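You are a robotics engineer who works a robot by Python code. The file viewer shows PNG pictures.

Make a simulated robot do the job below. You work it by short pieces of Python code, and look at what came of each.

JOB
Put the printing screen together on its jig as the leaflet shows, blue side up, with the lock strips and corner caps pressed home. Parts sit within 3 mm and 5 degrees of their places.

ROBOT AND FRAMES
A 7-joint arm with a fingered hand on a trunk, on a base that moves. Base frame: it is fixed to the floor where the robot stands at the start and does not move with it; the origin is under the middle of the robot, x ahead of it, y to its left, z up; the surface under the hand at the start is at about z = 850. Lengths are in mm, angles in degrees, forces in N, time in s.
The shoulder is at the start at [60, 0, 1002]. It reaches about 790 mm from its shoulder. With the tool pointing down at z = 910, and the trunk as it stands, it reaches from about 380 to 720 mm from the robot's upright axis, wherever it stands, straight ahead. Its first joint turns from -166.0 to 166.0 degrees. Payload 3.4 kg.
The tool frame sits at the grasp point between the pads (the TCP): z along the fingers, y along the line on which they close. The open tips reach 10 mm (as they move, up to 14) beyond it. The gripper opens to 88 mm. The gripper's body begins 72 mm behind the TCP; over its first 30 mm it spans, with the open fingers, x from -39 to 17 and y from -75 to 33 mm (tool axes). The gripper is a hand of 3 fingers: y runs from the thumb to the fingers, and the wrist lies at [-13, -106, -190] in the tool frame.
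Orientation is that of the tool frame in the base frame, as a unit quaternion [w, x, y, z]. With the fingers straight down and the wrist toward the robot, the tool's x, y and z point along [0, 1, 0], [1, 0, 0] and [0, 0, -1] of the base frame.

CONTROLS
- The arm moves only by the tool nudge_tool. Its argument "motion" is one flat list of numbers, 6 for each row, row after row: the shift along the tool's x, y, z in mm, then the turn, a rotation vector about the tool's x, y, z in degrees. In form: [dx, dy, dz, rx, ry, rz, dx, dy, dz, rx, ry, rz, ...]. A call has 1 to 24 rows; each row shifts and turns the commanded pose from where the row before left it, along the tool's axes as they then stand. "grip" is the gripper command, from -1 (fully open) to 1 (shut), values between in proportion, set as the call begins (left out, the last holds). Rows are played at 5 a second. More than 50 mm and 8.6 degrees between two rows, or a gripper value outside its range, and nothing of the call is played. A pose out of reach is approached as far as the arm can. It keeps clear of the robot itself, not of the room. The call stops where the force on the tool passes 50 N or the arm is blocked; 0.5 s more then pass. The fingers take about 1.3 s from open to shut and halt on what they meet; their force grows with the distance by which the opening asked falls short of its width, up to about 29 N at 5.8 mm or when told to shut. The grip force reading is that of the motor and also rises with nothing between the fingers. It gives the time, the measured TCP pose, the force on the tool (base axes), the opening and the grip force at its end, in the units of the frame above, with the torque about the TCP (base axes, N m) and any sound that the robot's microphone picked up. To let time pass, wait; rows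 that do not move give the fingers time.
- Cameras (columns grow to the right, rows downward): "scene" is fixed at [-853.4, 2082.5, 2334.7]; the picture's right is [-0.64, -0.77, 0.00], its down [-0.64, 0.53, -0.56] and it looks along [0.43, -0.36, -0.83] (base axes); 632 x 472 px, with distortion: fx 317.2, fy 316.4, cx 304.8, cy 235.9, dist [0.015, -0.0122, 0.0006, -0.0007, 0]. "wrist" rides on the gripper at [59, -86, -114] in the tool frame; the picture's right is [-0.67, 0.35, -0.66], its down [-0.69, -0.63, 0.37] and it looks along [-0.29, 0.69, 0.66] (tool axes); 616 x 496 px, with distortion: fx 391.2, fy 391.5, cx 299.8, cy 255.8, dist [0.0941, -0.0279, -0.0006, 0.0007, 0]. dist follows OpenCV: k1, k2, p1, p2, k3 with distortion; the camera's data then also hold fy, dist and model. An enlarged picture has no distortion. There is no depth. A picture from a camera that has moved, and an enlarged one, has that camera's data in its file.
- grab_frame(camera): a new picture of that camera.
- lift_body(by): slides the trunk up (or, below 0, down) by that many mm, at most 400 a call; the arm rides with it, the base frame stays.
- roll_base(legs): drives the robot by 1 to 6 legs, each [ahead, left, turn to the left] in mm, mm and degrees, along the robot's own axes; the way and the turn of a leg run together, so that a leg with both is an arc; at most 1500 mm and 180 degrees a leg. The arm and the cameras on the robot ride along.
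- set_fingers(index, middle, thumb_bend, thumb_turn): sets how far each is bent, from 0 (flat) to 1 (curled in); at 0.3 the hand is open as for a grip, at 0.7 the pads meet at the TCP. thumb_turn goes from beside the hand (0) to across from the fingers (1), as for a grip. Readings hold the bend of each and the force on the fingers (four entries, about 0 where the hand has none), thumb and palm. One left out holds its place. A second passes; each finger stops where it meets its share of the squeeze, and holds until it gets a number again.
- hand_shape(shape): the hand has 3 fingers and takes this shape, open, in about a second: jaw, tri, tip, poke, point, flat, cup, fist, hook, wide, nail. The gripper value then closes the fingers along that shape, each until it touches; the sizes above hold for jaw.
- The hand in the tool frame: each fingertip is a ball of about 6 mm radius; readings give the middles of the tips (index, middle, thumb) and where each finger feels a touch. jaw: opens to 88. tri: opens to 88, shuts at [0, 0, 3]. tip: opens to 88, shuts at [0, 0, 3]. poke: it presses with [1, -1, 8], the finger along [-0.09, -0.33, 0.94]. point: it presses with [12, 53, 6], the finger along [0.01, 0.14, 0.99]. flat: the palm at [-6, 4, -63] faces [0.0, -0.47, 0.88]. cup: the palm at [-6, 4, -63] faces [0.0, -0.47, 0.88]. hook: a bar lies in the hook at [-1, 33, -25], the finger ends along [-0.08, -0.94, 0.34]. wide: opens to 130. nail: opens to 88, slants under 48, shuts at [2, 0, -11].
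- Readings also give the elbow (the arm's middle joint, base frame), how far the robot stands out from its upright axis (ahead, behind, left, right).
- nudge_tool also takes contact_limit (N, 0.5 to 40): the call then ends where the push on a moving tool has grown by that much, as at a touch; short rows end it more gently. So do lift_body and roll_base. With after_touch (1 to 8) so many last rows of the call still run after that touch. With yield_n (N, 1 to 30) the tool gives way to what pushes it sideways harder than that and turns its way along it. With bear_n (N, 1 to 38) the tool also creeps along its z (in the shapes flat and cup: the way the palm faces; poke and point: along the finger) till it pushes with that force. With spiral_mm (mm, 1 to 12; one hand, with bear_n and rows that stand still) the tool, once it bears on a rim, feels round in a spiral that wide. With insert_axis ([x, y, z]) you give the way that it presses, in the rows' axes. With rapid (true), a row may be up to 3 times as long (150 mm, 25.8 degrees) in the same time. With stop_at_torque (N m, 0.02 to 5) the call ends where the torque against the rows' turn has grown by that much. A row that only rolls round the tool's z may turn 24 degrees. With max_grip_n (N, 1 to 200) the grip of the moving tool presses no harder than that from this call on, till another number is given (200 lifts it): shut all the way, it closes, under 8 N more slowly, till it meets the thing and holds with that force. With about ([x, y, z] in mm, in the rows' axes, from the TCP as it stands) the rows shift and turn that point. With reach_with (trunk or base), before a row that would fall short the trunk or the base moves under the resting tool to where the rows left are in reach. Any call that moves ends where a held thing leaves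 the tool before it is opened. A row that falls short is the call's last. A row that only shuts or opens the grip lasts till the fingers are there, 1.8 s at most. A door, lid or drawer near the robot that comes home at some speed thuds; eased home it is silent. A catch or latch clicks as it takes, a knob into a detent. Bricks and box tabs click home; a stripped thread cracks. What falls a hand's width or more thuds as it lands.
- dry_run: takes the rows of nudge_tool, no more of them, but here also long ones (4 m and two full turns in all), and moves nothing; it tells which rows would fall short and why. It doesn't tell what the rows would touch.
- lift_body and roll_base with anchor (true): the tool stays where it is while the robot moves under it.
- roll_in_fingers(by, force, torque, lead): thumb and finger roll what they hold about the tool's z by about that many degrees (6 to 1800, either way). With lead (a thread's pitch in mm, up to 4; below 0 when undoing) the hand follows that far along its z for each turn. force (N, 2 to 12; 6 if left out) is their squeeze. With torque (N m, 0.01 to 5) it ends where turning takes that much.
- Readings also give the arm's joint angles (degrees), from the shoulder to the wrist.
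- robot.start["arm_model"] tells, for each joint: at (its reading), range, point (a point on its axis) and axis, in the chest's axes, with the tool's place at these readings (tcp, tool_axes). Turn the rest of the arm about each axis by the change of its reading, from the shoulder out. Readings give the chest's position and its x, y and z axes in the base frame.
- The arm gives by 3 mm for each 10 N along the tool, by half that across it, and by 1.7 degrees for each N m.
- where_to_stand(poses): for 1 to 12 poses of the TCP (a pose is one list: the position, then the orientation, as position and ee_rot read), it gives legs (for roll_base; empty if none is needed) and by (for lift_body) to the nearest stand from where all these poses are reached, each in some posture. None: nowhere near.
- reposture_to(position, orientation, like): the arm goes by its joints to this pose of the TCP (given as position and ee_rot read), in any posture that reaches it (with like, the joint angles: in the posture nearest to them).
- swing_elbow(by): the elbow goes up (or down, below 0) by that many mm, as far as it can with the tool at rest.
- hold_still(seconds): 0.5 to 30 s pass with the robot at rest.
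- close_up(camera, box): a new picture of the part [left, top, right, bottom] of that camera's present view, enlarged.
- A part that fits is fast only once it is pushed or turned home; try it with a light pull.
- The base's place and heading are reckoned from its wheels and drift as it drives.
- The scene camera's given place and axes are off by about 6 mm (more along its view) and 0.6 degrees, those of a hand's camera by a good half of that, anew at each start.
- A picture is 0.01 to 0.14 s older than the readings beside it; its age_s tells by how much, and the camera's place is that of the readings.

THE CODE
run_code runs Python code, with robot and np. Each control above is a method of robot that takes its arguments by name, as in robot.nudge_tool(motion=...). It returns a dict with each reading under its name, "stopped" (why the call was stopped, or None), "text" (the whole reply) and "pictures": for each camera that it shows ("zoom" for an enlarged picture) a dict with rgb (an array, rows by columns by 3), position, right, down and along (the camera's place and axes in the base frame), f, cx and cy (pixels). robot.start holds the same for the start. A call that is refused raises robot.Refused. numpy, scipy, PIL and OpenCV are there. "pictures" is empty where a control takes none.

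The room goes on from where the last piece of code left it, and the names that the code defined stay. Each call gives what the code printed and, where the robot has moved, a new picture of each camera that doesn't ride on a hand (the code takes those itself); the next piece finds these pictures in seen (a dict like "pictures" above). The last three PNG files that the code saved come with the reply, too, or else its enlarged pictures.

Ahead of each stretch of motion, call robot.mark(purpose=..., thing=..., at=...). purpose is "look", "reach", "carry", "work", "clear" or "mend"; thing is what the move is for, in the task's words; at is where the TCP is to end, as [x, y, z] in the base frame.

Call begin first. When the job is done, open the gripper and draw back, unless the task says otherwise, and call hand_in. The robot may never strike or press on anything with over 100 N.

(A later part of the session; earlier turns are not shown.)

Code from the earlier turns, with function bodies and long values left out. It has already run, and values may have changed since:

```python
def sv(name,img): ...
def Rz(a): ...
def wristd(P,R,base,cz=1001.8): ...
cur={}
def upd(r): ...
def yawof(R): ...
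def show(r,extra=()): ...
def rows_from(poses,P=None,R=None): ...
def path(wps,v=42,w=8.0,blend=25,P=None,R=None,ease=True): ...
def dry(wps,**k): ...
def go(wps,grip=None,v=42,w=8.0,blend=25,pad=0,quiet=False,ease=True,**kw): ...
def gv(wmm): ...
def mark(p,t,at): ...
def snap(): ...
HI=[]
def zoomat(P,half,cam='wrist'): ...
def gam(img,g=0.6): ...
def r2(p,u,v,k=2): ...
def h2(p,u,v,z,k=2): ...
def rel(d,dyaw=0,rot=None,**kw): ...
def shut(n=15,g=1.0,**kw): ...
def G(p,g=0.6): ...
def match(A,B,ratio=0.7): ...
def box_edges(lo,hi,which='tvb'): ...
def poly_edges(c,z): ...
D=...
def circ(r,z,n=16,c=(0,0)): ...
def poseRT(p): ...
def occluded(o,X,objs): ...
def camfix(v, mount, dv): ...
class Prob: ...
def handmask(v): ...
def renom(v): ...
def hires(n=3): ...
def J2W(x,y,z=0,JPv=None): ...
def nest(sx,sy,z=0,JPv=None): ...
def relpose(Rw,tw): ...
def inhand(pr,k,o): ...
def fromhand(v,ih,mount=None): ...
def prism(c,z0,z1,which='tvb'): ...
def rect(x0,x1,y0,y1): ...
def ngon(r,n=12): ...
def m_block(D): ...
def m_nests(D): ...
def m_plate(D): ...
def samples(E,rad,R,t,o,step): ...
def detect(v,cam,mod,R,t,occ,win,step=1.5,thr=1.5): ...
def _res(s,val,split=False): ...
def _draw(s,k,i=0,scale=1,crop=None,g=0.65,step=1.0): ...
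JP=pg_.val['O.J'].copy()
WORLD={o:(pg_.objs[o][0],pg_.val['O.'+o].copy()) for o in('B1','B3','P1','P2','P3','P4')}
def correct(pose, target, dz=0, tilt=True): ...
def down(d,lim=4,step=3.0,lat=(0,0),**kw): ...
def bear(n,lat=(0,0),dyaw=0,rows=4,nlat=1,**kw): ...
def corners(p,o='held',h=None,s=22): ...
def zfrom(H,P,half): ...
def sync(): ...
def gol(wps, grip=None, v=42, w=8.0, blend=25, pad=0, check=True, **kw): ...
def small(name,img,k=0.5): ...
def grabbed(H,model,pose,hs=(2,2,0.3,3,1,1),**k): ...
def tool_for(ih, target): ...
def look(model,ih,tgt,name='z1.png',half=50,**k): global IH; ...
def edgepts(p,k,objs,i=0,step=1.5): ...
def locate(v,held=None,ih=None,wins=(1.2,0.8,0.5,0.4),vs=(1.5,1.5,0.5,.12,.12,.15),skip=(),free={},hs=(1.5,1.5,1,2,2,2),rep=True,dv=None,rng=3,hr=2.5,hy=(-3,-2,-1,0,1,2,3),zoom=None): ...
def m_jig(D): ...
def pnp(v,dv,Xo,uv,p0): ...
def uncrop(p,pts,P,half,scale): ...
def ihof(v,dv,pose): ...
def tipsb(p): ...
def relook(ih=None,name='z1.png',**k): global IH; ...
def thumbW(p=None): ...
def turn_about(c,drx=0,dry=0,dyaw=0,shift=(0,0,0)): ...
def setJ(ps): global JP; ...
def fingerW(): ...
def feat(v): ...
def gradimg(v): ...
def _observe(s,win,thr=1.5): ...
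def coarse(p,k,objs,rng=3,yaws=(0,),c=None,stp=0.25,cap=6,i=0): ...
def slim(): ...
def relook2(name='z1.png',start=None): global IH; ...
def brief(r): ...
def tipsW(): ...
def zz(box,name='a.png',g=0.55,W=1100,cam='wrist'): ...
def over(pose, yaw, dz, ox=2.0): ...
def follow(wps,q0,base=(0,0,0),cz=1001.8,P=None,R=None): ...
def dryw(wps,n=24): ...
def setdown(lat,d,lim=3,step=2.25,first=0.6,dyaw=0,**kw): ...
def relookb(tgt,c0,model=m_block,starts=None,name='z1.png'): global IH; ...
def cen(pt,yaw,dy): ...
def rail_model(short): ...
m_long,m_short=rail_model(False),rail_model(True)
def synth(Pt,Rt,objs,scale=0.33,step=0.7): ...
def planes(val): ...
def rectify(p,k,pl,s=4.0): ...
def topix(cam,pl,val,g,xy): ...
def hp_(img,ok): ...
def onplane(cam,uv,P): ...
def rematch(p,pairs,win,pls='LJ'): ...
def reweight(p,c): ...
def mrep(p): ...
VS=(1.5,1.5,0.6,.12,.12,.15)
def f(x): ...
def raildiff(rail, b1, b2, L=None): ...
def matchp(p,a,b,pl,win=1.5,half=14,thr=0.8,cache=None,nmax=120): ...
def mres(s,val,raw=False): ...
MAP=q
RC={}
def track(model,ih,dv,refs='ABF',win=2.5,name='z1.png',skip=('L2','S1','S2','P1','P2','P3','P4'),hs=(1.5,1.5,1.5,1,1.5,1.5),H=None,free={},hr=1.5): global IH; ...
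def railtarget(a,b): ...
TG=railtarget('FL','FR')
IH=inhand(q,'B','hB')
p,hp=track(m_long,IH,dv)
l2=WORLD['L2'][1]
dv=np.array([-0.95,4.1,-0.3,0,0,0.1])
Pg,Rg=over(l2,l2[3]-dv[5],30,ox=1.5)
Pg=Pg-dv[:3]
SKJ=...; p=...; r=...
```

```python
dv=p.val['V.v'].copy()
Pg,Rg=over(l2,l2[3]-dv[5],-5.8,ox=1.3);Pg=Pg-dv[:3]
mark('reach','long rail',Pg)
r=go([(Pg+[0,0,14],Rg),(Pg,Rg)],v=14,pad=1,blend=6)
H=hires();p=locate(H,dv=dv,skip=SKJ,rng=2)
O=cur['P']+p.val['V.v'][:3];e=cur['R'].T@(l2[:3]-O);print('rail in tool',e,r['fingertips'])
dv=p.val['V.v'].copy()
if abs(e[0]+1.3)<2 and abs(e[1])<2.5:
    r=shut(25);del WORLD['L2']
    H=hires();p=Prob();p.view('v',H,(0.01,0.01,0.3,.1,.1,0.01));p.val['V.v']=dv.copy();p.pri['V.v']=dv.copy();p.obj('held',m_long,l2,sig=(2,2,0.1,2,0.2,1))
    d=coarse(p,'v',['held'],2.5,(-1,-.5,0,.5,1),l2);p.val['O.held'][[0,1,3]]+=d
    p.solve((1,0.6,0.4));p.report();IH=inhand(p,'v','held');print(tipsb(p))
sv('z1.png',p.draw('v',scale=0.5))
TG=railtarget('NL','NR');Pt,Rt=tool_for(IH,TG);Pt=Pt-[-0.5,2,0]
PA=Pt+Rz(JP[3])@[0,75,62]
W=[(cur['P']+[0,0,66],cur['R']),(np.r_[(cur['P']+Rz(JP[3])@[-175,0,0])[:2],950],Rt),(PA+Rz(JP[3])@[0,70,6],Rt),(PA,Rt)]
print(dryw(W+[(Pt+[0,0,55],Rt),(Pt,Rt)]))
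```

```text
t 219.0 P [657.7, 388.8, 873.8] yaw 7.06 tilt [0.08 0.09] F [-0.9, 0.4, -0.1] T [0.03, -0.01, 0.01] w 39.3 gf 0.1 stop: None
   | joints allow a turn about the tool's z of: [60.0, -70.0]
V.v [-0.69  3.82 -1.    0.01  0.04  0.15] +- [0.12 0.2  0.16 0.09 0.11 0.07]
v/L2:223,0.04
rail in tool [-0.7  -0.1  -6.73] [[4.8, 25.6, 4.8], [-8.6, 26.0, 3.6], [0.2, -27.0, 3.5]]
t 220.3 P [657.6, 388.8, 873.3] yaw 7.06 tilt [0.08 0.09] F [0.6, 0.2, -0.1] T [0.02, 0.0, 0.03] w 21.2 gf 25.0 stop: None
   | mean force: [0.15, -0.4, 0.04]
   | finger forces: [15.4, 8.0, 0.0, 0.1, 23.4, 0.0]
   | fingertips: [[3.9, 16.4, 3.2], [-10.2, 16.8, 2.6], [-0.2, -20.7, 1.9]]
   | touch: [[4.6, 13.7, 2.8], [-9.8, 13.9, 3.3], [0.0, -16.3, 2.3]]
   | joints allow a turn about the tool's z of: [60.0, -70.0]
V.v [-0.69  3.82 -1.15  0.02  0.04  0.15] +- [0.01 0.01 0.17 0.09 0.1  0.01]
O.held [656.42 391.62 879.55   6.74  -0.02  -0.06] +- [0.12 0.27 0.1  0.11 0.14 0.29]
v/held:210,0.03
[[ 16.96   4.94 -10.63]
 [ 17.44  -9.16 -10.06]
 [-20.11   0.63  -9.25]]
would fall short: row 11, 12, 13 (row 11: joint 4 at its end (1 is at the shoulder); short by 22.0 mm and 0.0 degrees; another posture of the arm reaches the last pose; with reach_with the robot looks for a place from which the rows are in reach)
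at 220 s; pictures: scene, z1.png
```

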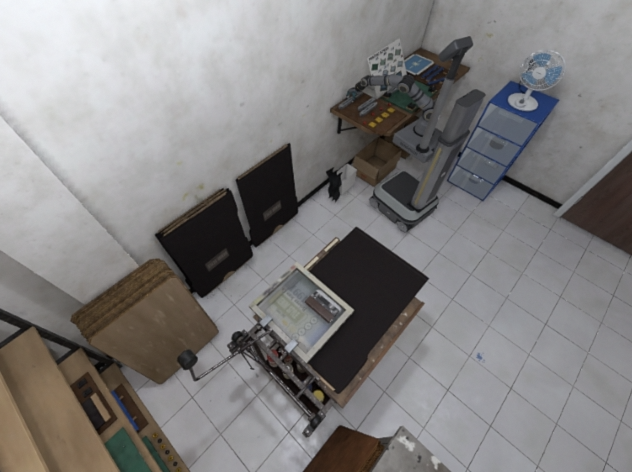

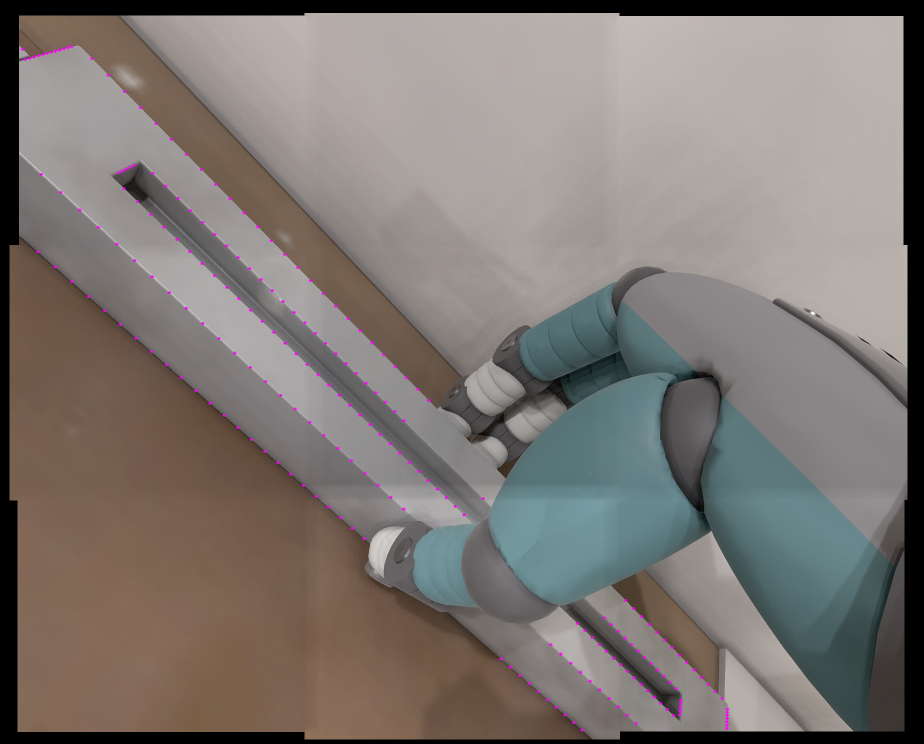

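```python
W=[(cur['P']+[0,0,66],cur['R']),(np.r_[(cur['P']+Rz(JP[3])@[-175,0,0])[:2],950],Rt),(np.array([420,120,950.]),Rt),(PA,Rt)]
t=dryw(W+[(Pt+[0,0,55],Rt),(Pt,Rt)]);print(t)
if t.startswith('every row'):
    mark('carry','long rail',Pt)
    r=gol(W,pad=3,v=36)
    H=hires();HA2=H
    p=locate(H,m_long,IH,dv=[-0.5,2,0,0,0,0],skip=('S1','S2','P1','P2','P3','P4'),rng=3,hr=1,hy=(-.5,0,.5),free={'NL':(.6,.6,0.05,0.8,0.01,0.01)})
    IH=inhand(p,'v','held')
    sv('z1.png',p.draw('v',scale=0.65))
```

```text
every row is in reach
t 225.7 P [305.6, 30.8, 939.4] yaw 7.70 tilt [0.15 0.17] F [-0.7, -0.1, -1.6] T [0.01, -0.01, 0.01] w 20.3 gf 25.0 stop: None
   | mean force: [-0.64, -0.28, -1.65]
   | touch: [[4.7, 14.3, 2.9], [-9.2, 13.6, 3.7], [0.0, -16.5, 2.2]]
   | joints allow a turn about the tool's z of: [0.0, -170.0]
   aim [307.14  29.77 944.15] rows 22 joints [2.4, -30.0, -46.9, 138.8, 13.4, 42.5, -65.7]
V.v [ 0.34  2.27  0.6   0.08 -0.13 -0.07] +- [0.1  0.15 0.28 0.07 0.06 0.04]
O.NL [297.25 104.29 892.35   7.22  -0.    -0.  ] +- [0.12 0.15 0.05 0.33 0.01 0.01]
O.held [305.96  31.46 947.34   6.62   1.49   0.75] +- [0.17 0.38 0.33 0.15 0.18 0.3 ]
v/J:119,0.07 v/NL:86,0.08 v/FL:173,0.24 v/RF:152,0.15 v/held:217,0.05
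at 226 s; pictures: scene, z1.png
```

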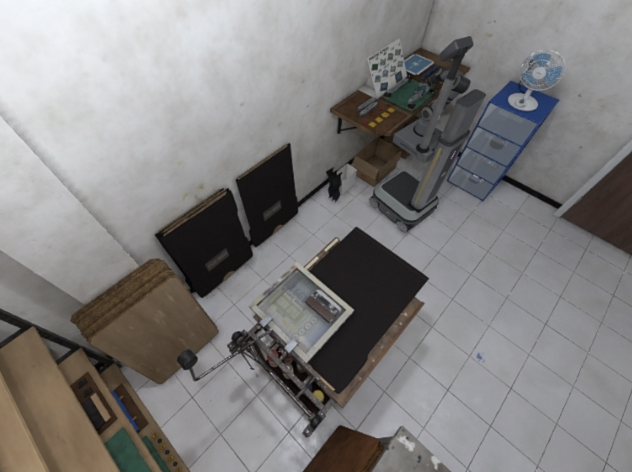

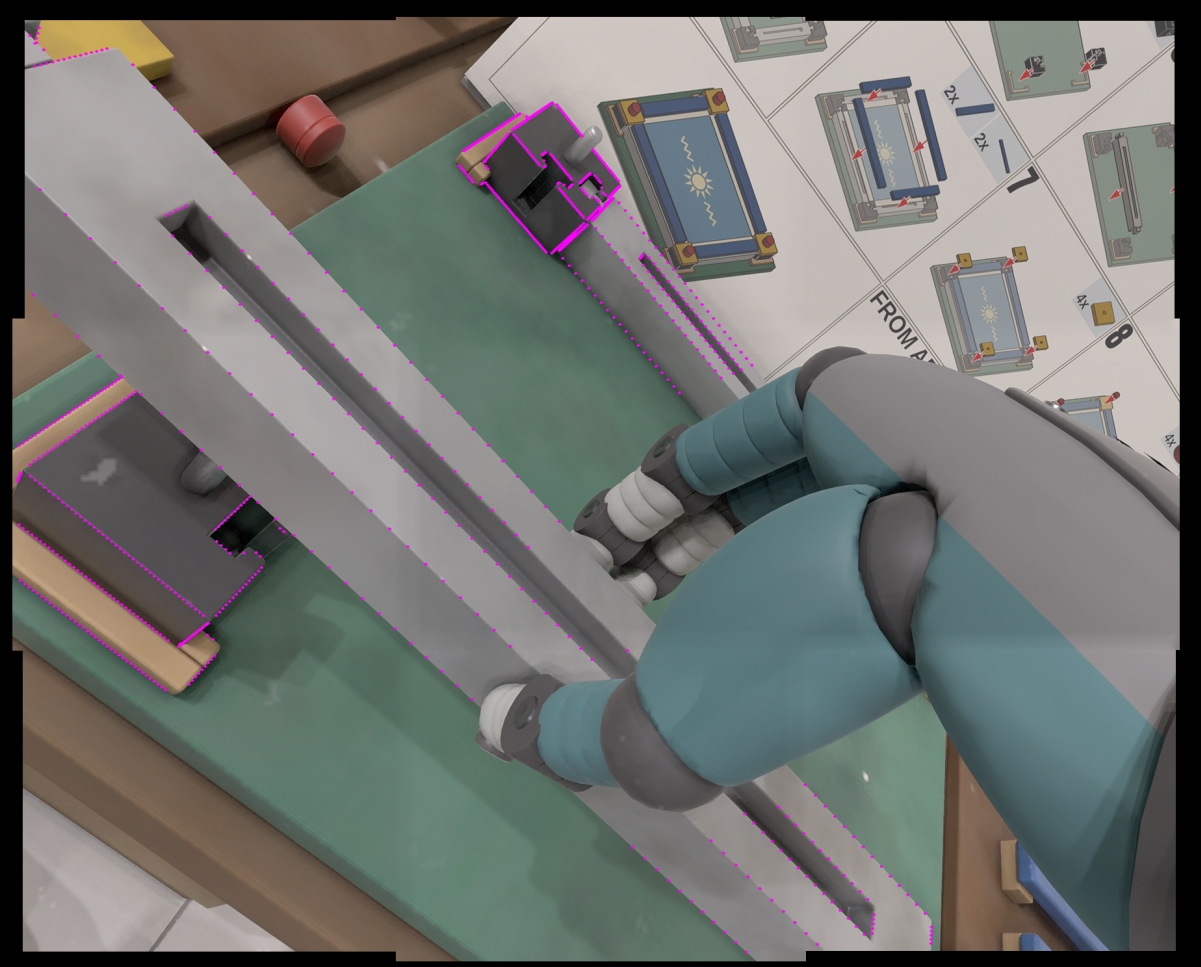

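```python
Pc,Rc=sync();print('cmd',Pc,'meas',cur['P'],cur['r']['chest position'])
dvA=p.val['V.v'].copy();hpA=p.val['O.held'].copy()
for i in (70,71):
    u=Prob();u.view('v',HI[i],(2,2,1,.3,.3,.3));u.val['V.v']=np.array([0.3,2.3,-0.3,0,0,0]);u.obj('J',m_nests,JP,sig=0);u.obj('NR',*WORLD['NR'],sig=(1,1,0.05,0.7,0,0));u.obj('NL',m_block,p.val['O.NL'],sig=0.1)
    d=coarse(u,'v',['J','NL','NR'],3);u.val['V.v'][:2]-=d[:2];u.solve((1.5,1,0.6));u.report();print('NR in nest',Rz(-JP[3])@(u.val['O.NR'][:3]-nest(-1,-1,D['bh'])))
sv('z1.png',u.draw('v',crop=(WORLD['NR'][1][:3]-[0,0,10],60)))
u=Prob();u.view('v',HA2,VS);u.val['V.v']=dvA.copy();u.pri['V.v'][:2]=dvA[:2]
for k in 'ABF':u.views[k]=MAP.views[k];u.par('V.'+k,MAP.val['V.'+k],0)
u.obj('J',m_nests,JP,sig=0,views=['v']);u.obj('NL',m_block,p.val['O.NL'],sig=(.6,.6,.05,.7,0,0),views=['v']);u.obj('FL',*WORLD['FL'],sig=(.5,.5,.05,.7,0,0),views=['v']);u.obj('RF',*WORLD['RF'],sig=(.5,.5,.1,.2,0,0),views=['v'])
u.obj('held',m_long,hpA,sig=1,views=['v']);u.obj('JG',m_jig,JP,sig=0,views=['v']);u.dims(['jx','jy'],1.0)
cache=dict(RC);u.mt=[m for m in[matchp(u,k,'v',pl,2,cache=cache,thr=0.8 if pl=='L' else 0.7) for k in 'ABF' for pl in 'LJ'] if m is not None];u.extra.append(mres);mrep(u)
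reweight(u,0.8);u.solve((0.8,));reweight(u,0.4);u.solve((0.5,0.4));mrep(u);u.report()
print('NL in nest',Rz(-JP[3])@(u.val['O.NL'][:3]-nest(-1,1,D['bh'])))
sv('z2.png',u.draw('v',scale=0.6))
```

```text
cmd [307.3   29.59 943.85] meas [305.6  30.8 939.4] [22.6, 204.9, 998.1]
V.v [ 0.86  3.54 -0.4   0.02 -0.03 -0.19] +- [0.26 0.62 0.42 0.04 0.12 0.04]
O.NR [ 335.73 -192.14  892.35   97.34    0.      0.  ] +- [0.17 0.64 0.05 0.2  0.   0.  ]
O.NL [297.28 104.29 892.35   7.21  -0.04  -0.03] +- [0.08 0.1  0.08 0.09 0.09 0.09]
v/J:148,0.11 v/NR:208,0.06 v/NL:174,0.13
NR in nest [ 0.25  0.35 -0.01]
V.v [ 0.73  1.84  0.03 -0.14 -0.   -0.17] +- [0.28 0.67 0.36 0.04 0.12 0.04]
O.NR [ 335.4  -192.45  892.35   97.3     0.      0.  ] +- [0.19 0.74 0.05 0.24 0.   0.  ]
O.NL [297.26 104.29 892.34   7.2   -0.04  -0.04] +- [0.09 0.1  0.08 0.09 0.09 0.09]
v/J:146,0.10 v/NR:182,0.05 v/NL:172,0.11
NR in nest [-0.11  0.09 -0.  ]
A-v/L:92,0.17 A-v/J:21,0.37 B-v/L:120,0.18 B-v/J:3,0.37 F-v/L:114,0.19 F-v/J:10,0.46
A-v/L:92,0.05 A-v/J:21,0.25 B-v/L:120,0.05 B-v/J:3,0.26 F-v/L:114,0.03 F-v/J:10,0.35
V.v [ 0.3   2.05  1.04  0.1  -0.07 -0.07] +- [0.08 0.12 0.2  0.04 0.04 0.02]
O.NL [297.37 104.14 892.35   7.18  -0.    -0.  ] +- [0.11 0.13 0.05 0.3  0.   0.  ]
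O.FL [514.17 132.68 892.3  -82.53   0.     0.  ] +- [0.18 0.09 0.05 0.27 0.   0.  ]
O.RF [533.54 -16.26 889.7    7.37   0.     0.  ] +- [0.27 0.11 0.09 0.15 0.   0.  ]
O.held [305.91  31.08 947.83   6.67   1.57   0.82] +- [0.16 0.35 0.27 0.13 0.16 0.28]
D.jx [144.] +- [1.]
D.jy [183.94] +- [0.15]
v/J:124,0.08 v/NL:86,0.03 v/FL:175,0.12 v/RF:154,0.11 v/held:217,0.05 v/JG:18,0.10
NL in nest [ 0.59 -0.9  -0.  ]
at 226 s; pictures: scene, z1.png, z2.png
```

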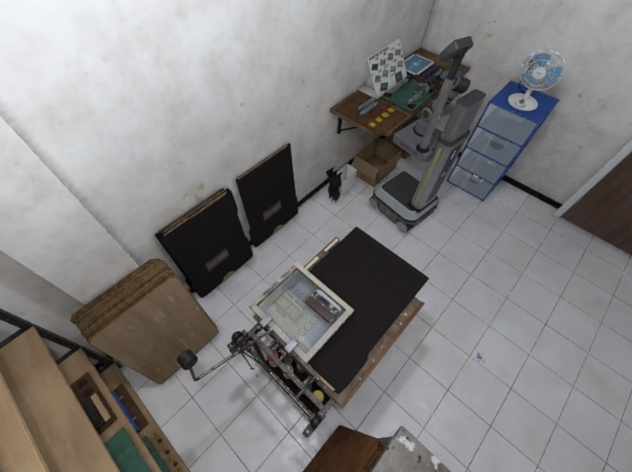

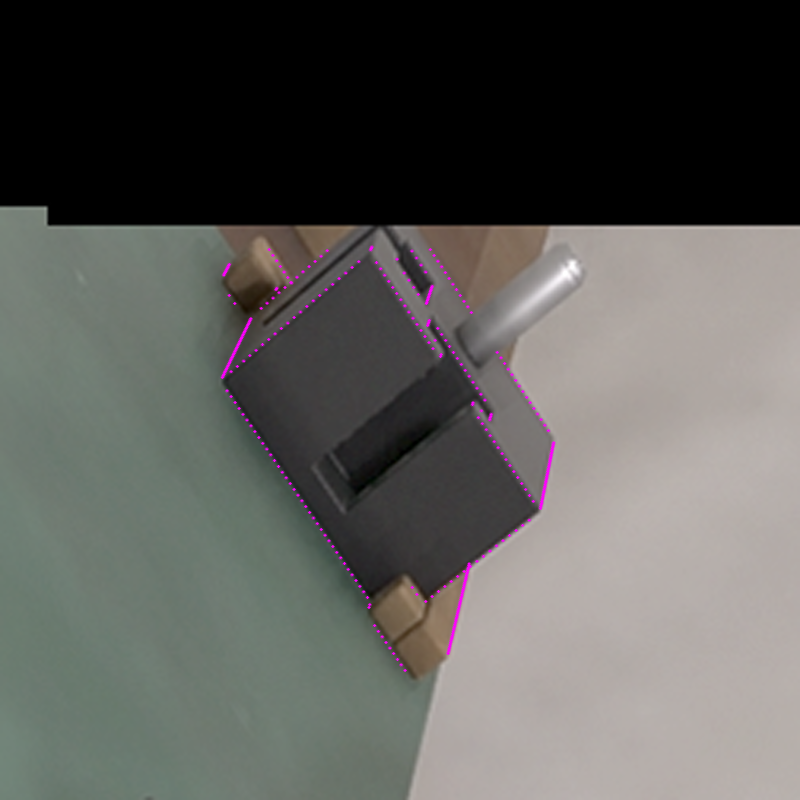

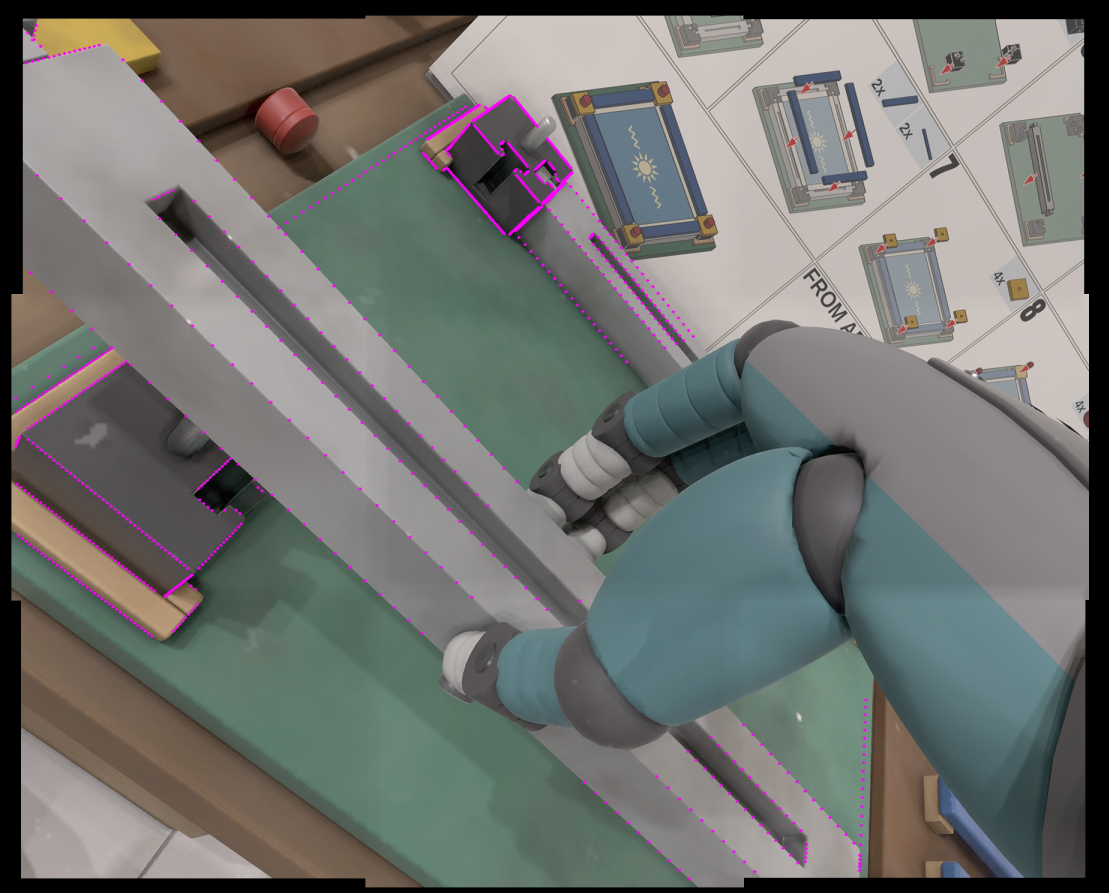

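```python
for k in('NL','FL','RF'):WORLD[k]=(WORLD[k][0],u.val['O.'+k].copy())
WORLD['NR']=(m_block,np.r_[nest(-1,-1,D['bh'])+Rz(JP[3])@[0.05,0.15,0],97.32,0,0])
MAP.views['N']=[HA2];MAP.val['V.N']=u.val['V.v'].copy()
for pl in 'LJ':
    im,ok,g,cam,res=rectify(u,'v',pl);RC['N',pl]=(hp_(im,ok),ok,g,cam,res)
dv=u.val['V.v'].copy();hp=u.val['O.held'].copy();IH=inhand(u,'v','held')
TG=railtarget('NL','NR');print(TG,Rz(-JP[3])@(np.array(TG[:3])-JP[:3]))
def tilted(T,pitch,dy=0,dx=0):
    # pitch>0: the rail's +y end up
    a=Rz(T[3])@[pitch,0,0];return [*(np.array(T[:3])+Rz(T[3])@[dx,dy,0]),T[3],a[0],a[1]]
P,R=correct(hp,tilted(TG,-1.0,dy=-1.2),dz=29.5)
r=go([(P+[0,0,22],R),(P,R)],v=22,pad=2,blend=8)
p,hp=track(m_long,IH,dv,refs='NBF');print(raildiff(hp,WORLD['NL'][1],WORLD['NR'][1]))
```

```text
[np.float64(316.46179103781253), np.float64(-44.11447401534265), np.float64(889.6795830540271), np.float64(7.336586790060308)] [-109.68   -0.38   21.65]
t 227.3 P [316.8, -46.5, 915.4] yaw 8.44 tilt [-2.55 -0.68] F [-0.5, 0.7, -1.2] T [0.02, 0.0, 0.0] w 20.3 gf 24.8 stop: None
   | mean force: [-0.18, -0.71, -1.97]
   | touch: [[3.1, 13.9, 2.6], [-9.2, 14.3, 3.6], [0.1, -15.7, 2.7]]
   | joints allow a turn about the tool's z of: [50.0, -160.0]
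N-v/L:120,0.04 N-v/J:55,0.22 B-v/L:68,0.06 B-v/J:11,0.28 F-v/L:33,0.05 F-v/J:8,0.34
V.v [-0.32  1.56  0.2   0.04 -0.1  -0.03] +- [0.18 0.19 0.25 0.04 0.04 0.04]
O.held [315.82 -46.65 922.66   7.24  -1.03  -0.08] +- [0.23 0.36 0.32 0.14 0.16 0.29]
v/NR:1,0.23 v/FL:16,0.16 v/RF:214,0.12 v/held:215,0.04
[[-0.71 -2.26 11.54]
 [-1.22 -3.18 16.46]]
at 227 s; pictures: scene, z1.png
```

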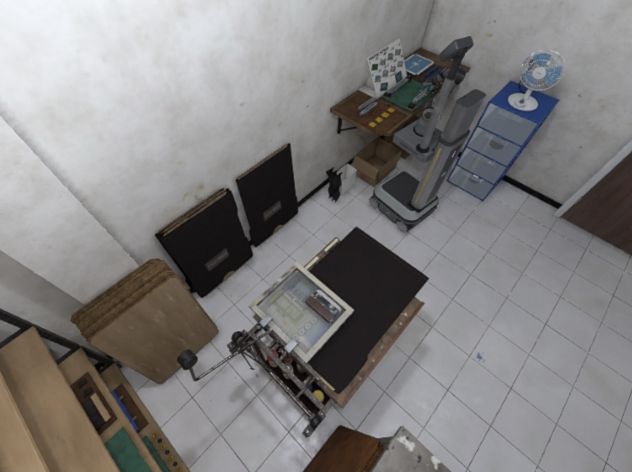

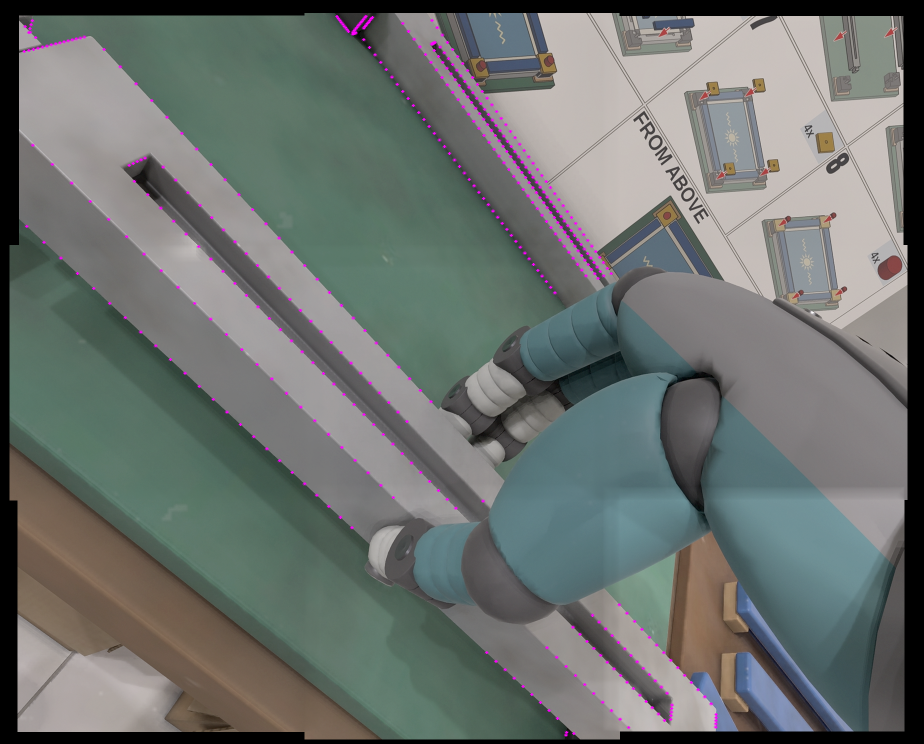

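```python
dv=p.val['V.v'].copy();Rj=Rz(JP[3])
P1=cur['P']+Rj@[0.95,1.2,-8.8];R1=Rz(0.1)@cur['R'];P2=P1+Rj@[0,2.8,0]
r=go([(P1,R1),(P2,R1)],v=3.5,pad=2,contact_limit=3,ease=False,blend=0)
p,hp=track(m_long,IH,dv,refs='NBF');print(raildiff(hp,WORLD['NL'][1],WORLD['NR'][1]))
```

```text
t 228.7 P [318.0, -42.9, 907.3] yaw 8.77 tilt [-2.77 -0.94] F [0.5, -0.4, -0.7] T [0.03, -0.01, -0.01] w 20.3 gf 24.6 stop: None
   | mean force: [0.1, -0.06, -1.57]
   | touch: [[4.2, 14.1, 3.5], [-9.9, 13.4, 4.4], [0.4, -16.1, 1.6]]
   | joints allow a turn about the tool's z of: [50.0, -160.0]
N-v/L:120,0.04 N-v/J:52,0.20 B-v/L:68,0.06 B-v/J:9,0.24 F-v/L:31,0.05 F-v/J:11,0.28
V.v [-0.8   1.32 -0.55  0.11  0.02  0.01] +- [0.19 0.18 0.25 0.04 0.04 0.04]
O.held [316.94 -43.38 913.8    7.44  -1.31  -0.13] +- [0.23 0.37 0.32 0.14 0.17 0.29]
v/NL:4,0.24 v/FL:12,0.17 v/RF:209,0.15 v/held:215,0.04
[[ 0.34  0.74  2.  ]
 [ 0.81 -0.15  8.28]]
at 229 s; pictures: scene, z1.png
```

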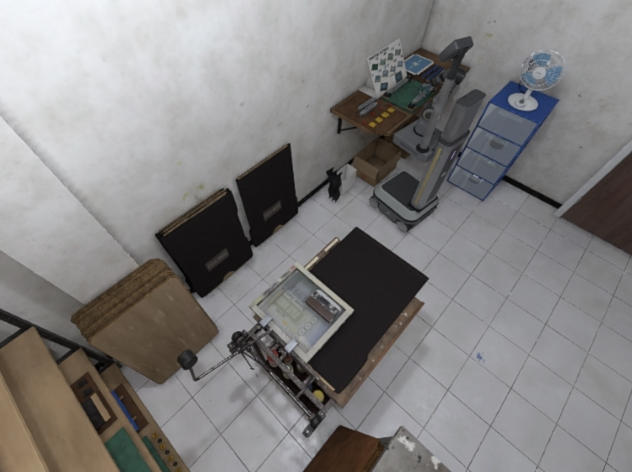

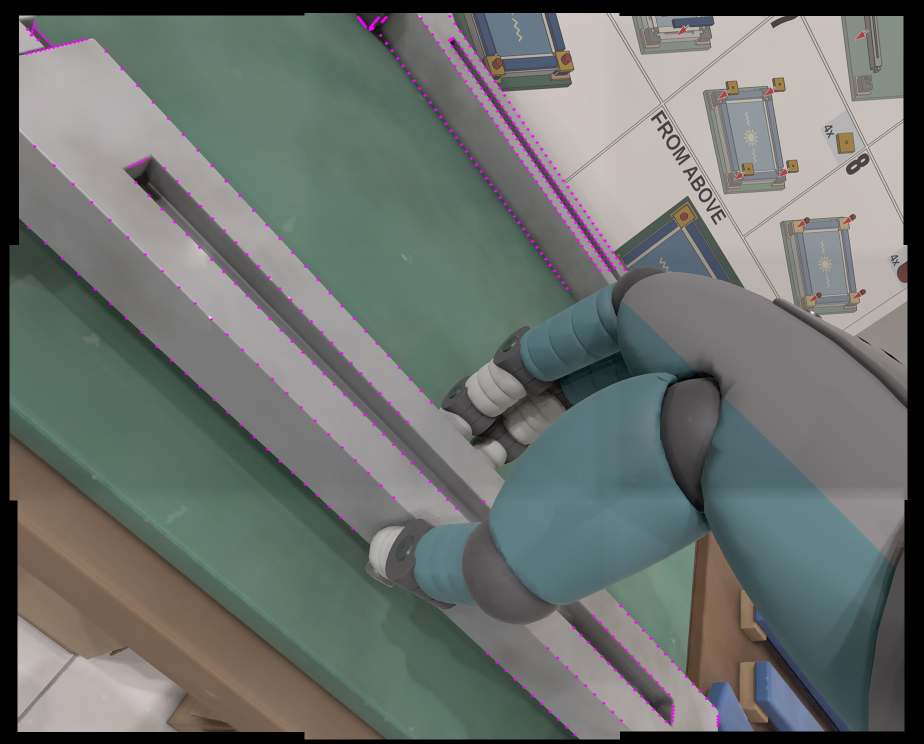

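```python
dv=p.val['V.v'].copy()
r=go([(cur['P']+Rj@[-0.4,1.2,0],Rz(-0.08)@cur['R'])],v=3.5,pad=2,ease=False)
p,hp=track(m_long,IH,dv,refs='NBF');rd=raildiff(hp,WORLD['NL'][1],WORLD['NR'][1]);print(rd)
```

```text
t 229.7 P [316.7, -41.7, 906.3] yaw 8.77 tilt [-2.62 -0.77] F [-0.1, -2.7, -0.7] T [0.03, -0.02, -0.04] w 20.3 gf 25.1 stop: None
   | mean force: [0.31, -1.14, -1.48]
   | touch: [[4.0, 13.4, 3.3], [-10.5, 13.8, 3.6], [-2.1, -16.2, 1.7]]
   | joints allow a turn about the tool's z of: [50.0, -160.0]
N-v/L:120,0.04 N-v/J:32,0.29 B-v/L:66,0.06 B-v/J:3,0.42 F-v/L:30,0.06 F-v/J:9,0.16
V.v [ 0.07  1.72 -0.06  0.09 -0.12 -0.05] +- [0.21 0.2  0.27 0.04 0.05 0.04]
O.held [316.38 -42.01 913.52   7.71  -1.    -0.07] +- [0.24 0.38 0.34 0.14 0.17 0.29]
v/NL:3,0.06 v/FL:14,0.14 v/RF:208,0.12 v/held:218,0.05
[[-0.68  2.28  2.47]
 [ 1.05  1.36  7.25]]
at 230 s; pictures: scene, z1.png
```

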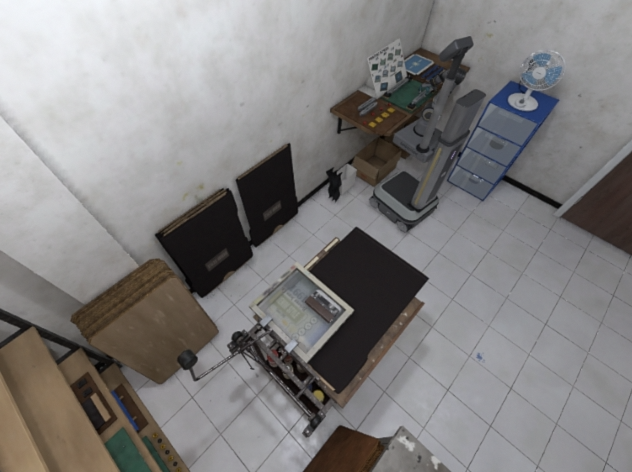

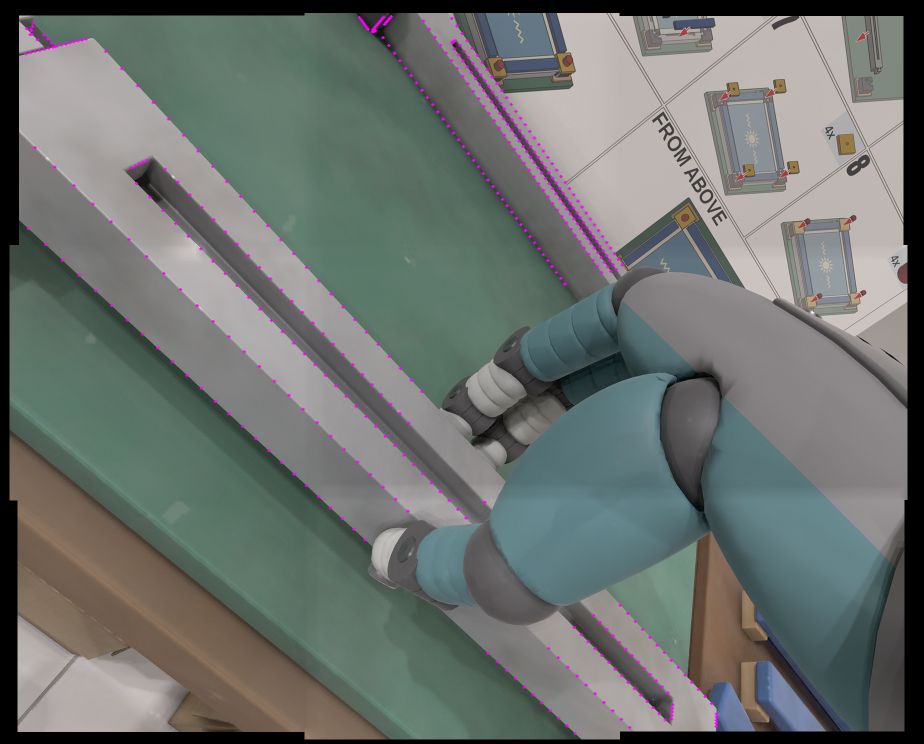

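```python
dv=p.val['V.v'].copy()
nl=WORLD['NL'][1].copy();nl[:3]+=Rj@[-0.1,1.6,0];WORLD['NL']=(m_block,nl);TG=railtarget('NL','NR')
hq=hp.copy();hq[3]-=0.15
P,R=correct(hq,TG,dz=21.3)
r=go([(P+[0,0,1.8],R),(P,R)],v=2.5,pad=2,ease=False,blend=0)
p,hp=track(m_long,IH,dv,refs='NBF');rd=raildiff(hp,WORLD['NL'][1],WORLD['NR'][1]);print(rd)
```

```text
t 230.5 P [316.7, -41.8, 903.8] yaw 8.12 tilt [-1.41 -0.75] F [0.1, -1.2, -1.0] T [-0.01, 0.02, -0.07] w 20.2 gf 25.3 stop: None
   | mean force: [0.17, -0.72, -1.87]
   | touch: [[4.1, 13.5, 2.8], [-10.4, 14.1, 3.5], [-0.7, -16.2, 1.9]]
   | joints allow a turn about the tool's z of: [50.0, -160.0]
N-v/L:120,0.05 N-v/J:56,0.26 B-v/L:55,0.05 B-v/J:14,0.30 F-v/L:29,0.05 F-v/J:12,0.14
V.v [-0.56  1.41  0.1   0.06 -0.13  0.03] +- [0.22 0.21 0.28 0.04 0.05 0.04]
O.held [315.85 -43.05 911.27   8.23  -0.18   0.  ] +- [0.25 0.36 0.34 0.13 0.16 0.28]
v/NL:4,0.28 v/FL:12,0.16 v/RF:210,0.13 v/held:215,0.03
[[-2.46 -0.05  2.18]
 [ 1.64  0.61  3.03]]
at 231 s; pictures: scene, z1.png
```

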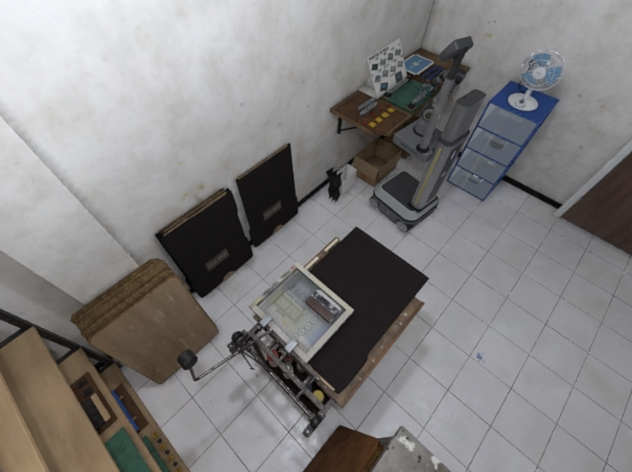

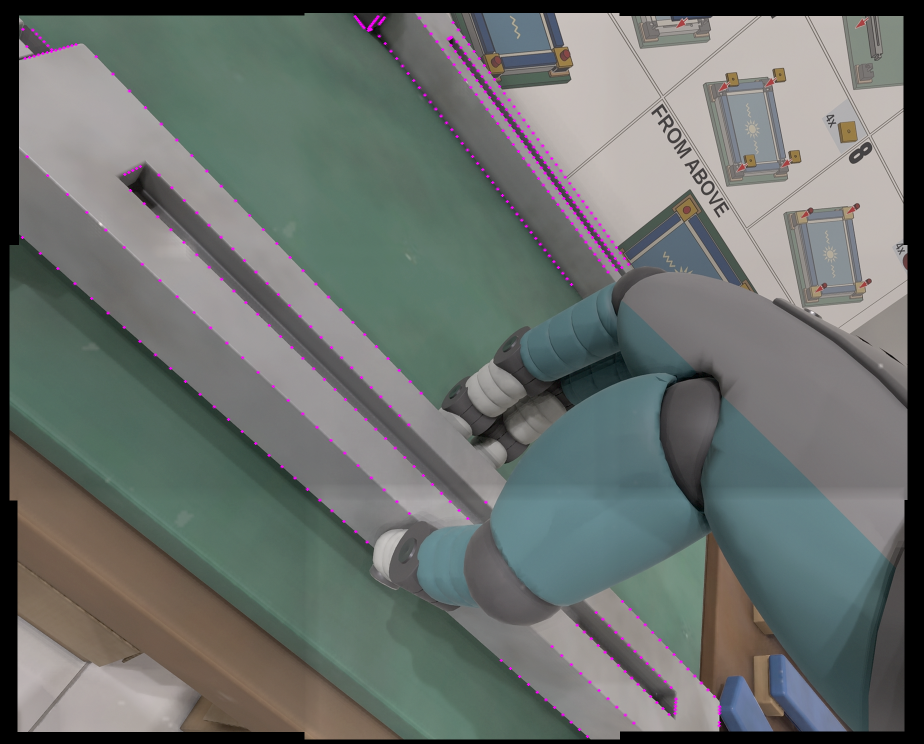

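```python
dv=p.val['V.v'].copy()
P,R=correct(hp,TG,dz=hp[2]-TG[2]-0.5,tilt=False)
r=go([(P,R)],v=3,w=0.5,pad=2,ease=False)
p,hp=track(m_long,IH,dv,refs='NBF');rd=raildiff(hp,WORLD['NL'][1],WORLD['NR'][1]);print(rd)
```

```text
t 231.4 P [317.7, -43.0, 902.4] yaw 7.55 tilt [-1.49 -0.83] F [0.2, 0.5, -2.3] T [0.03, -0.02, -0.03] w 20.2 gf 25.0 stop: None
   | mean force: [0.17, 0.56, -2.0]
   | touch: [[4.4, 14.4, 2.3], [-9.8, 13.6, 4.0], [-0.7, -16.2, 1.5]]
   | joints allow a turn about the tool's z of: [40.0, -160.0]
N-v/L:120,0.04 N-v/J:46,0.22 B-v/L:48,0.06 B-v/J:18,0.31 F-v/L:26,0.04 F-v/J:16,0.18
V.v [-0.87  1.75  0.48  0.11 -0.1  -0.01] +- [0.21 0.19 0.27 0.04 0.04 0.04]
O.held [316.7  -43.45 910.25   7.91  -0.35  -0.05] +- [0.25 0.36 0.33 0.13 0.16 0.29]
v/NL:5,0.28 v/FL:6,0.16 v/RF:212,0.12 v/held:213,0.03
[[-0.91 -0.6   0.74]
 [ 1.69  0.05  2.44]]
at 231 s; pictures: scene, z1.png
```

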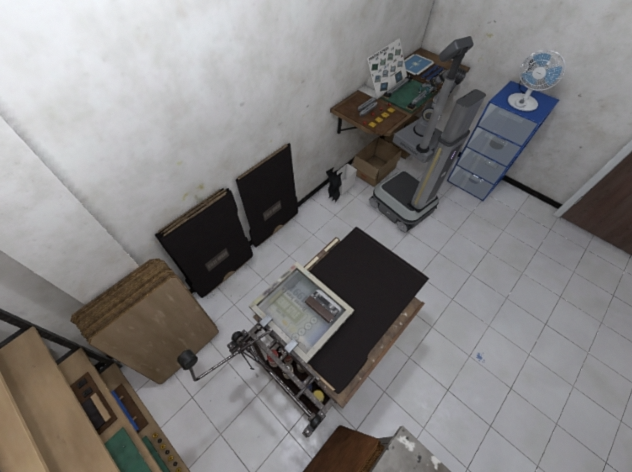

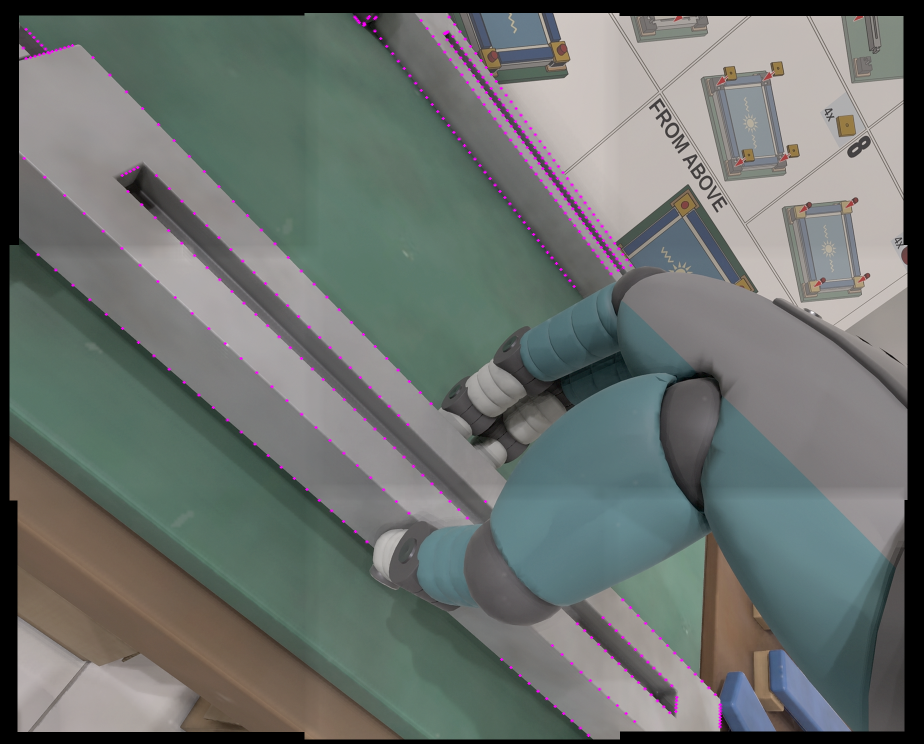

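```python
dv=p.val['V.v'].copy()
r=go([(cur['P']+Rj@[-0.4,0.6,0.3],Rz(-0.33)@cur['R'])],v=3,w=0.5,pad=2,ease=False)
p,hp=track(m_long,IH,dv,refs='NBF');rd=raildiff(hp,WORLD['NL'][1],WORLD['NR'][1]);print(rd)
```

```text
t 232.1 P [316.0, -43.2, 903.6] yaw 7.06 tilt [-1.42 -0.74] F [1.1, 0.6, -1.4] T [-0.01, 0.0, -0.02] w 20.2 gf 25.2 stop: None
   | mean force: [-0.02, 0.12, -1.8]
   | touch: [[4.7, 13.4, 2.3], [-9.9, 12.8, 4.1], [-0.6, -15.9, 2.6]]
   | joints allow a turn about the tool's z of: [40.0, -160.0]
N-v/L:120,0.05 N-v/J:49,0.25 B-v/L:45,0.07 B-v/J:19,0.38 F-v/L:25,0.05 F-v/J:15,0.29
V.v [-0.5   1.91  0.01  0.09 -0.12 -0.01] +- [0.23 0.21 0.29 0.04 0.05 0.04]
O.held [315.64 -43.7  910.89   7.47  -0.35  -0.02] +- [0.26 0.39 0.34 0.14 0.17 0.29]
v/NL:4,0.32 v/FL:6,0.15 v/RF:211,0.13 v/held:213,0.04
[[-0.96 -0.71  1.39]
 [-0.44 -0.07  3.07]]
at 232 s; pictures: scene, z1.png
```

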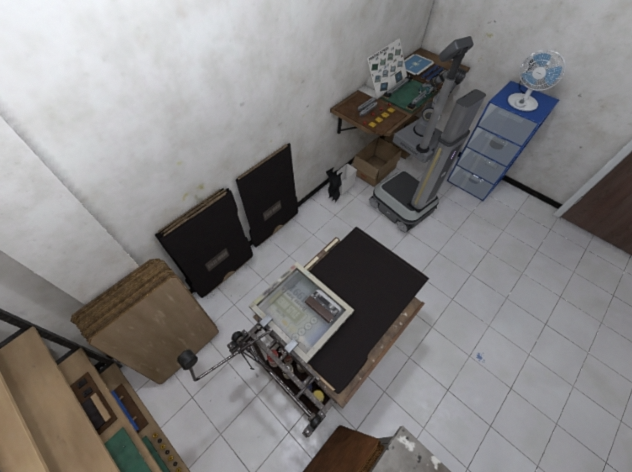

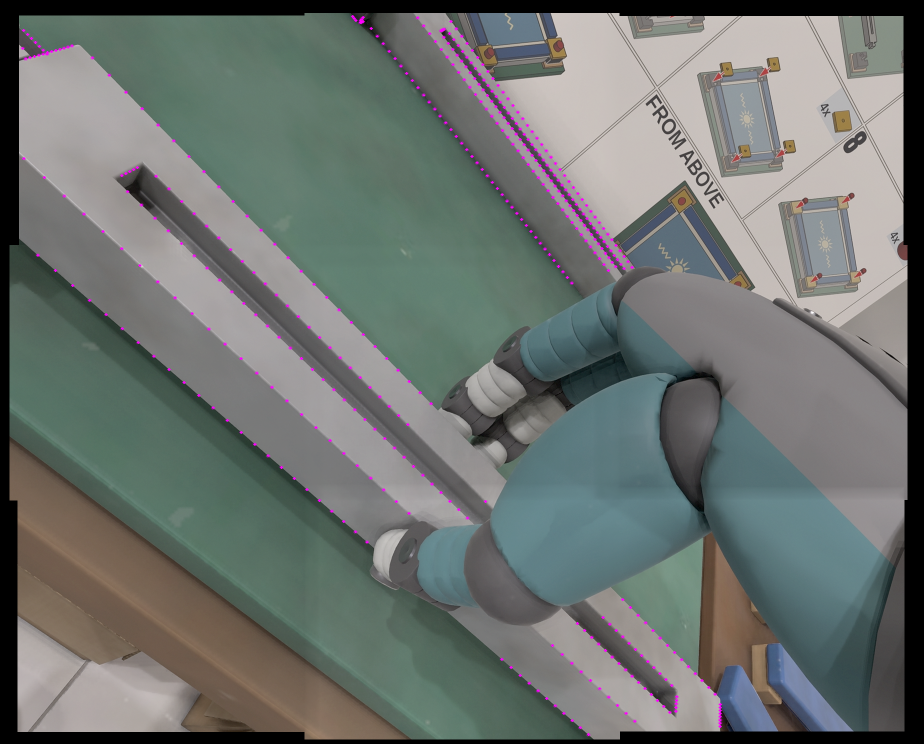

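```python
dv=p.val['V.v'].copy()
r=go([(cur['P']+Rj@[0.5,0.4,-0.2],Rz(-0.08)@cur['R'])],v=3,w=0.5,pad=2,ease=False)
p,hp=track(m_long,IH,dv,refs='NBF');rd=raildiff(hp,WORLD['NL'][1],WORLD['NR'][1]);print(rd)
```

```text
t 232.8 P [316.6, -43.1, 903.7] yaw 7.06 tilt [-1.42 -0.74] F [0.7, -0.4, -1.1] T [-0.02, 0.01, 0.04] w 20.2 gf 24.8 stop: None
   | mean force: [0.16, -0.21, -1.45]
   | touch: [[4.2, 14.1, 2.9], [-9.8, 14.2, 4.5], [-1.8, -15.9, 1.8]]
   | joints allow a turn about the tool's z of: [40.0, -160.0]
N-v/L:120,0.05 N-v/J:58,0.24 B-v/L:45,0.07 B-v/J:12,0.25 F-v/L:25,0.05 F-v/J:13,0.29
V.v [-0.1   2.16  0.03  0.07 -0.17  0.03] +- [0.22 0.21 0.28 0.04 0.05 0.04]
O.held [316.39 -43.44 911.38   7.51  -0.32  -0.  ] +- [0.25 0.36 0.34 0.13 0.16 0.28]
v/NL:4,0.33 v/FL:12,0.23 v/RF:214,0.13 v/held:213,0.03
[[-0.27 -0.54  1.96]
 [ 0.42  0.1   3.48]]
at 233 s; pictures: scene, z1.png
```

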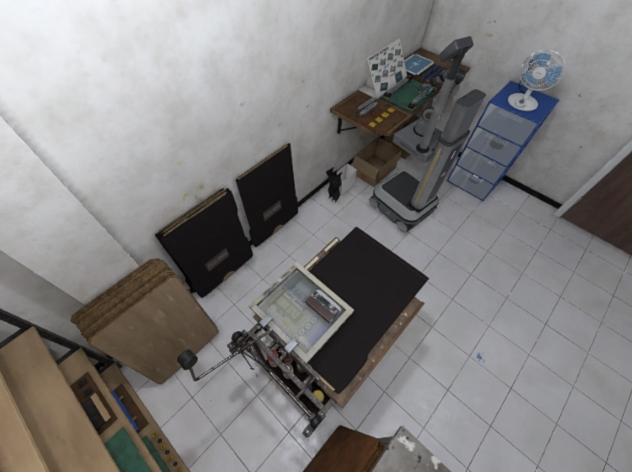

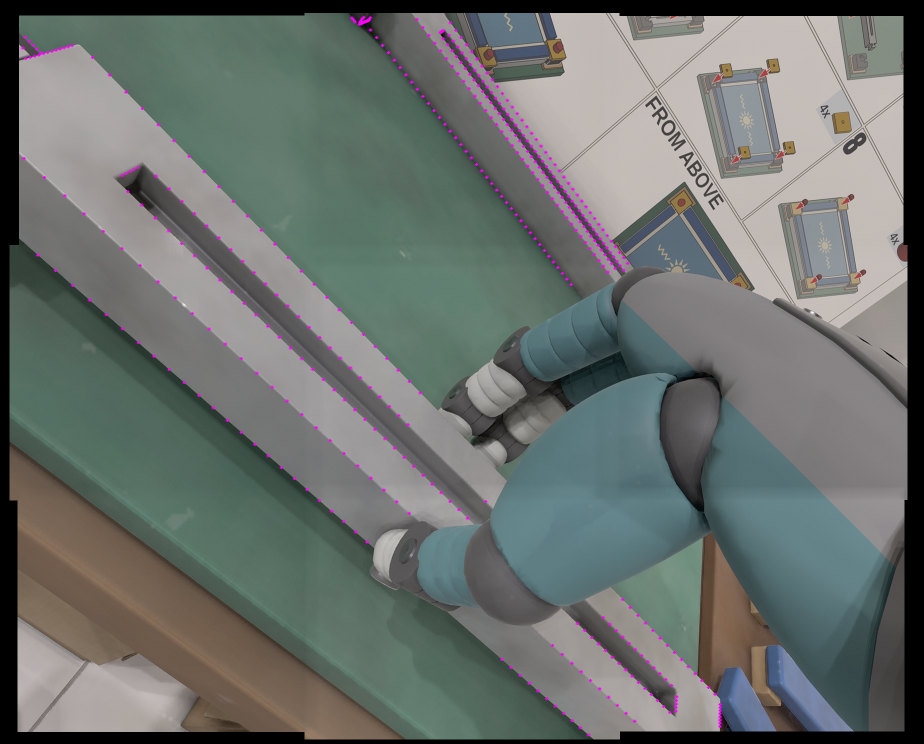

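```python
dv=p.val['V.v'].copy()
r=upd(robot.lift_body(by=-6,contact_limit=3));show(r)
p,hp=track(m_long,IH,dv,refs='NBF');rd=raildiff(hp,WORLD['NL'][1],WORLD['NR'][1]);print(rd)
```

```text
t 233.8 P [317.0, -40.9, 897.9] yaw 7.06 tilt [-1.42 -0.74] F [0.1, -0.9, -1.4] T [-0.03, -0.02, 0.02] w 20.2 gf 25.4 stop: None
   | touch: [[3.9, 14.5, 3.2], [-10.1, 14.4, 4.0], [-1.9, -15.9, 1.8]]
N-v/L:120,0.06 N-v/J:48,0.21 B-v/L:39,0.07 B-v/J:15,0.27 F-v/L:23,0.06 F-v/J:12,0.19
V.v [-0.37  0.56  0.08  0.06 -0.16  0.07] +- [0.23 0.2  0.28 0.04 0.05 0.04]
O.held [316.35 -43.13 905.82   7.63  -1.47  -0.15] +- [0.26 0.38 0.34 0.14 0.16 0.29]
v/NR:1,0.01 v/NL:6,0.35 v/RF:211,0.13 v/held:214,0.03
[[-0.57 -0.59 -6.35]
 [ 0.7   0.14  0.69]]
at 234 s; pictures: scene, z1.png
```

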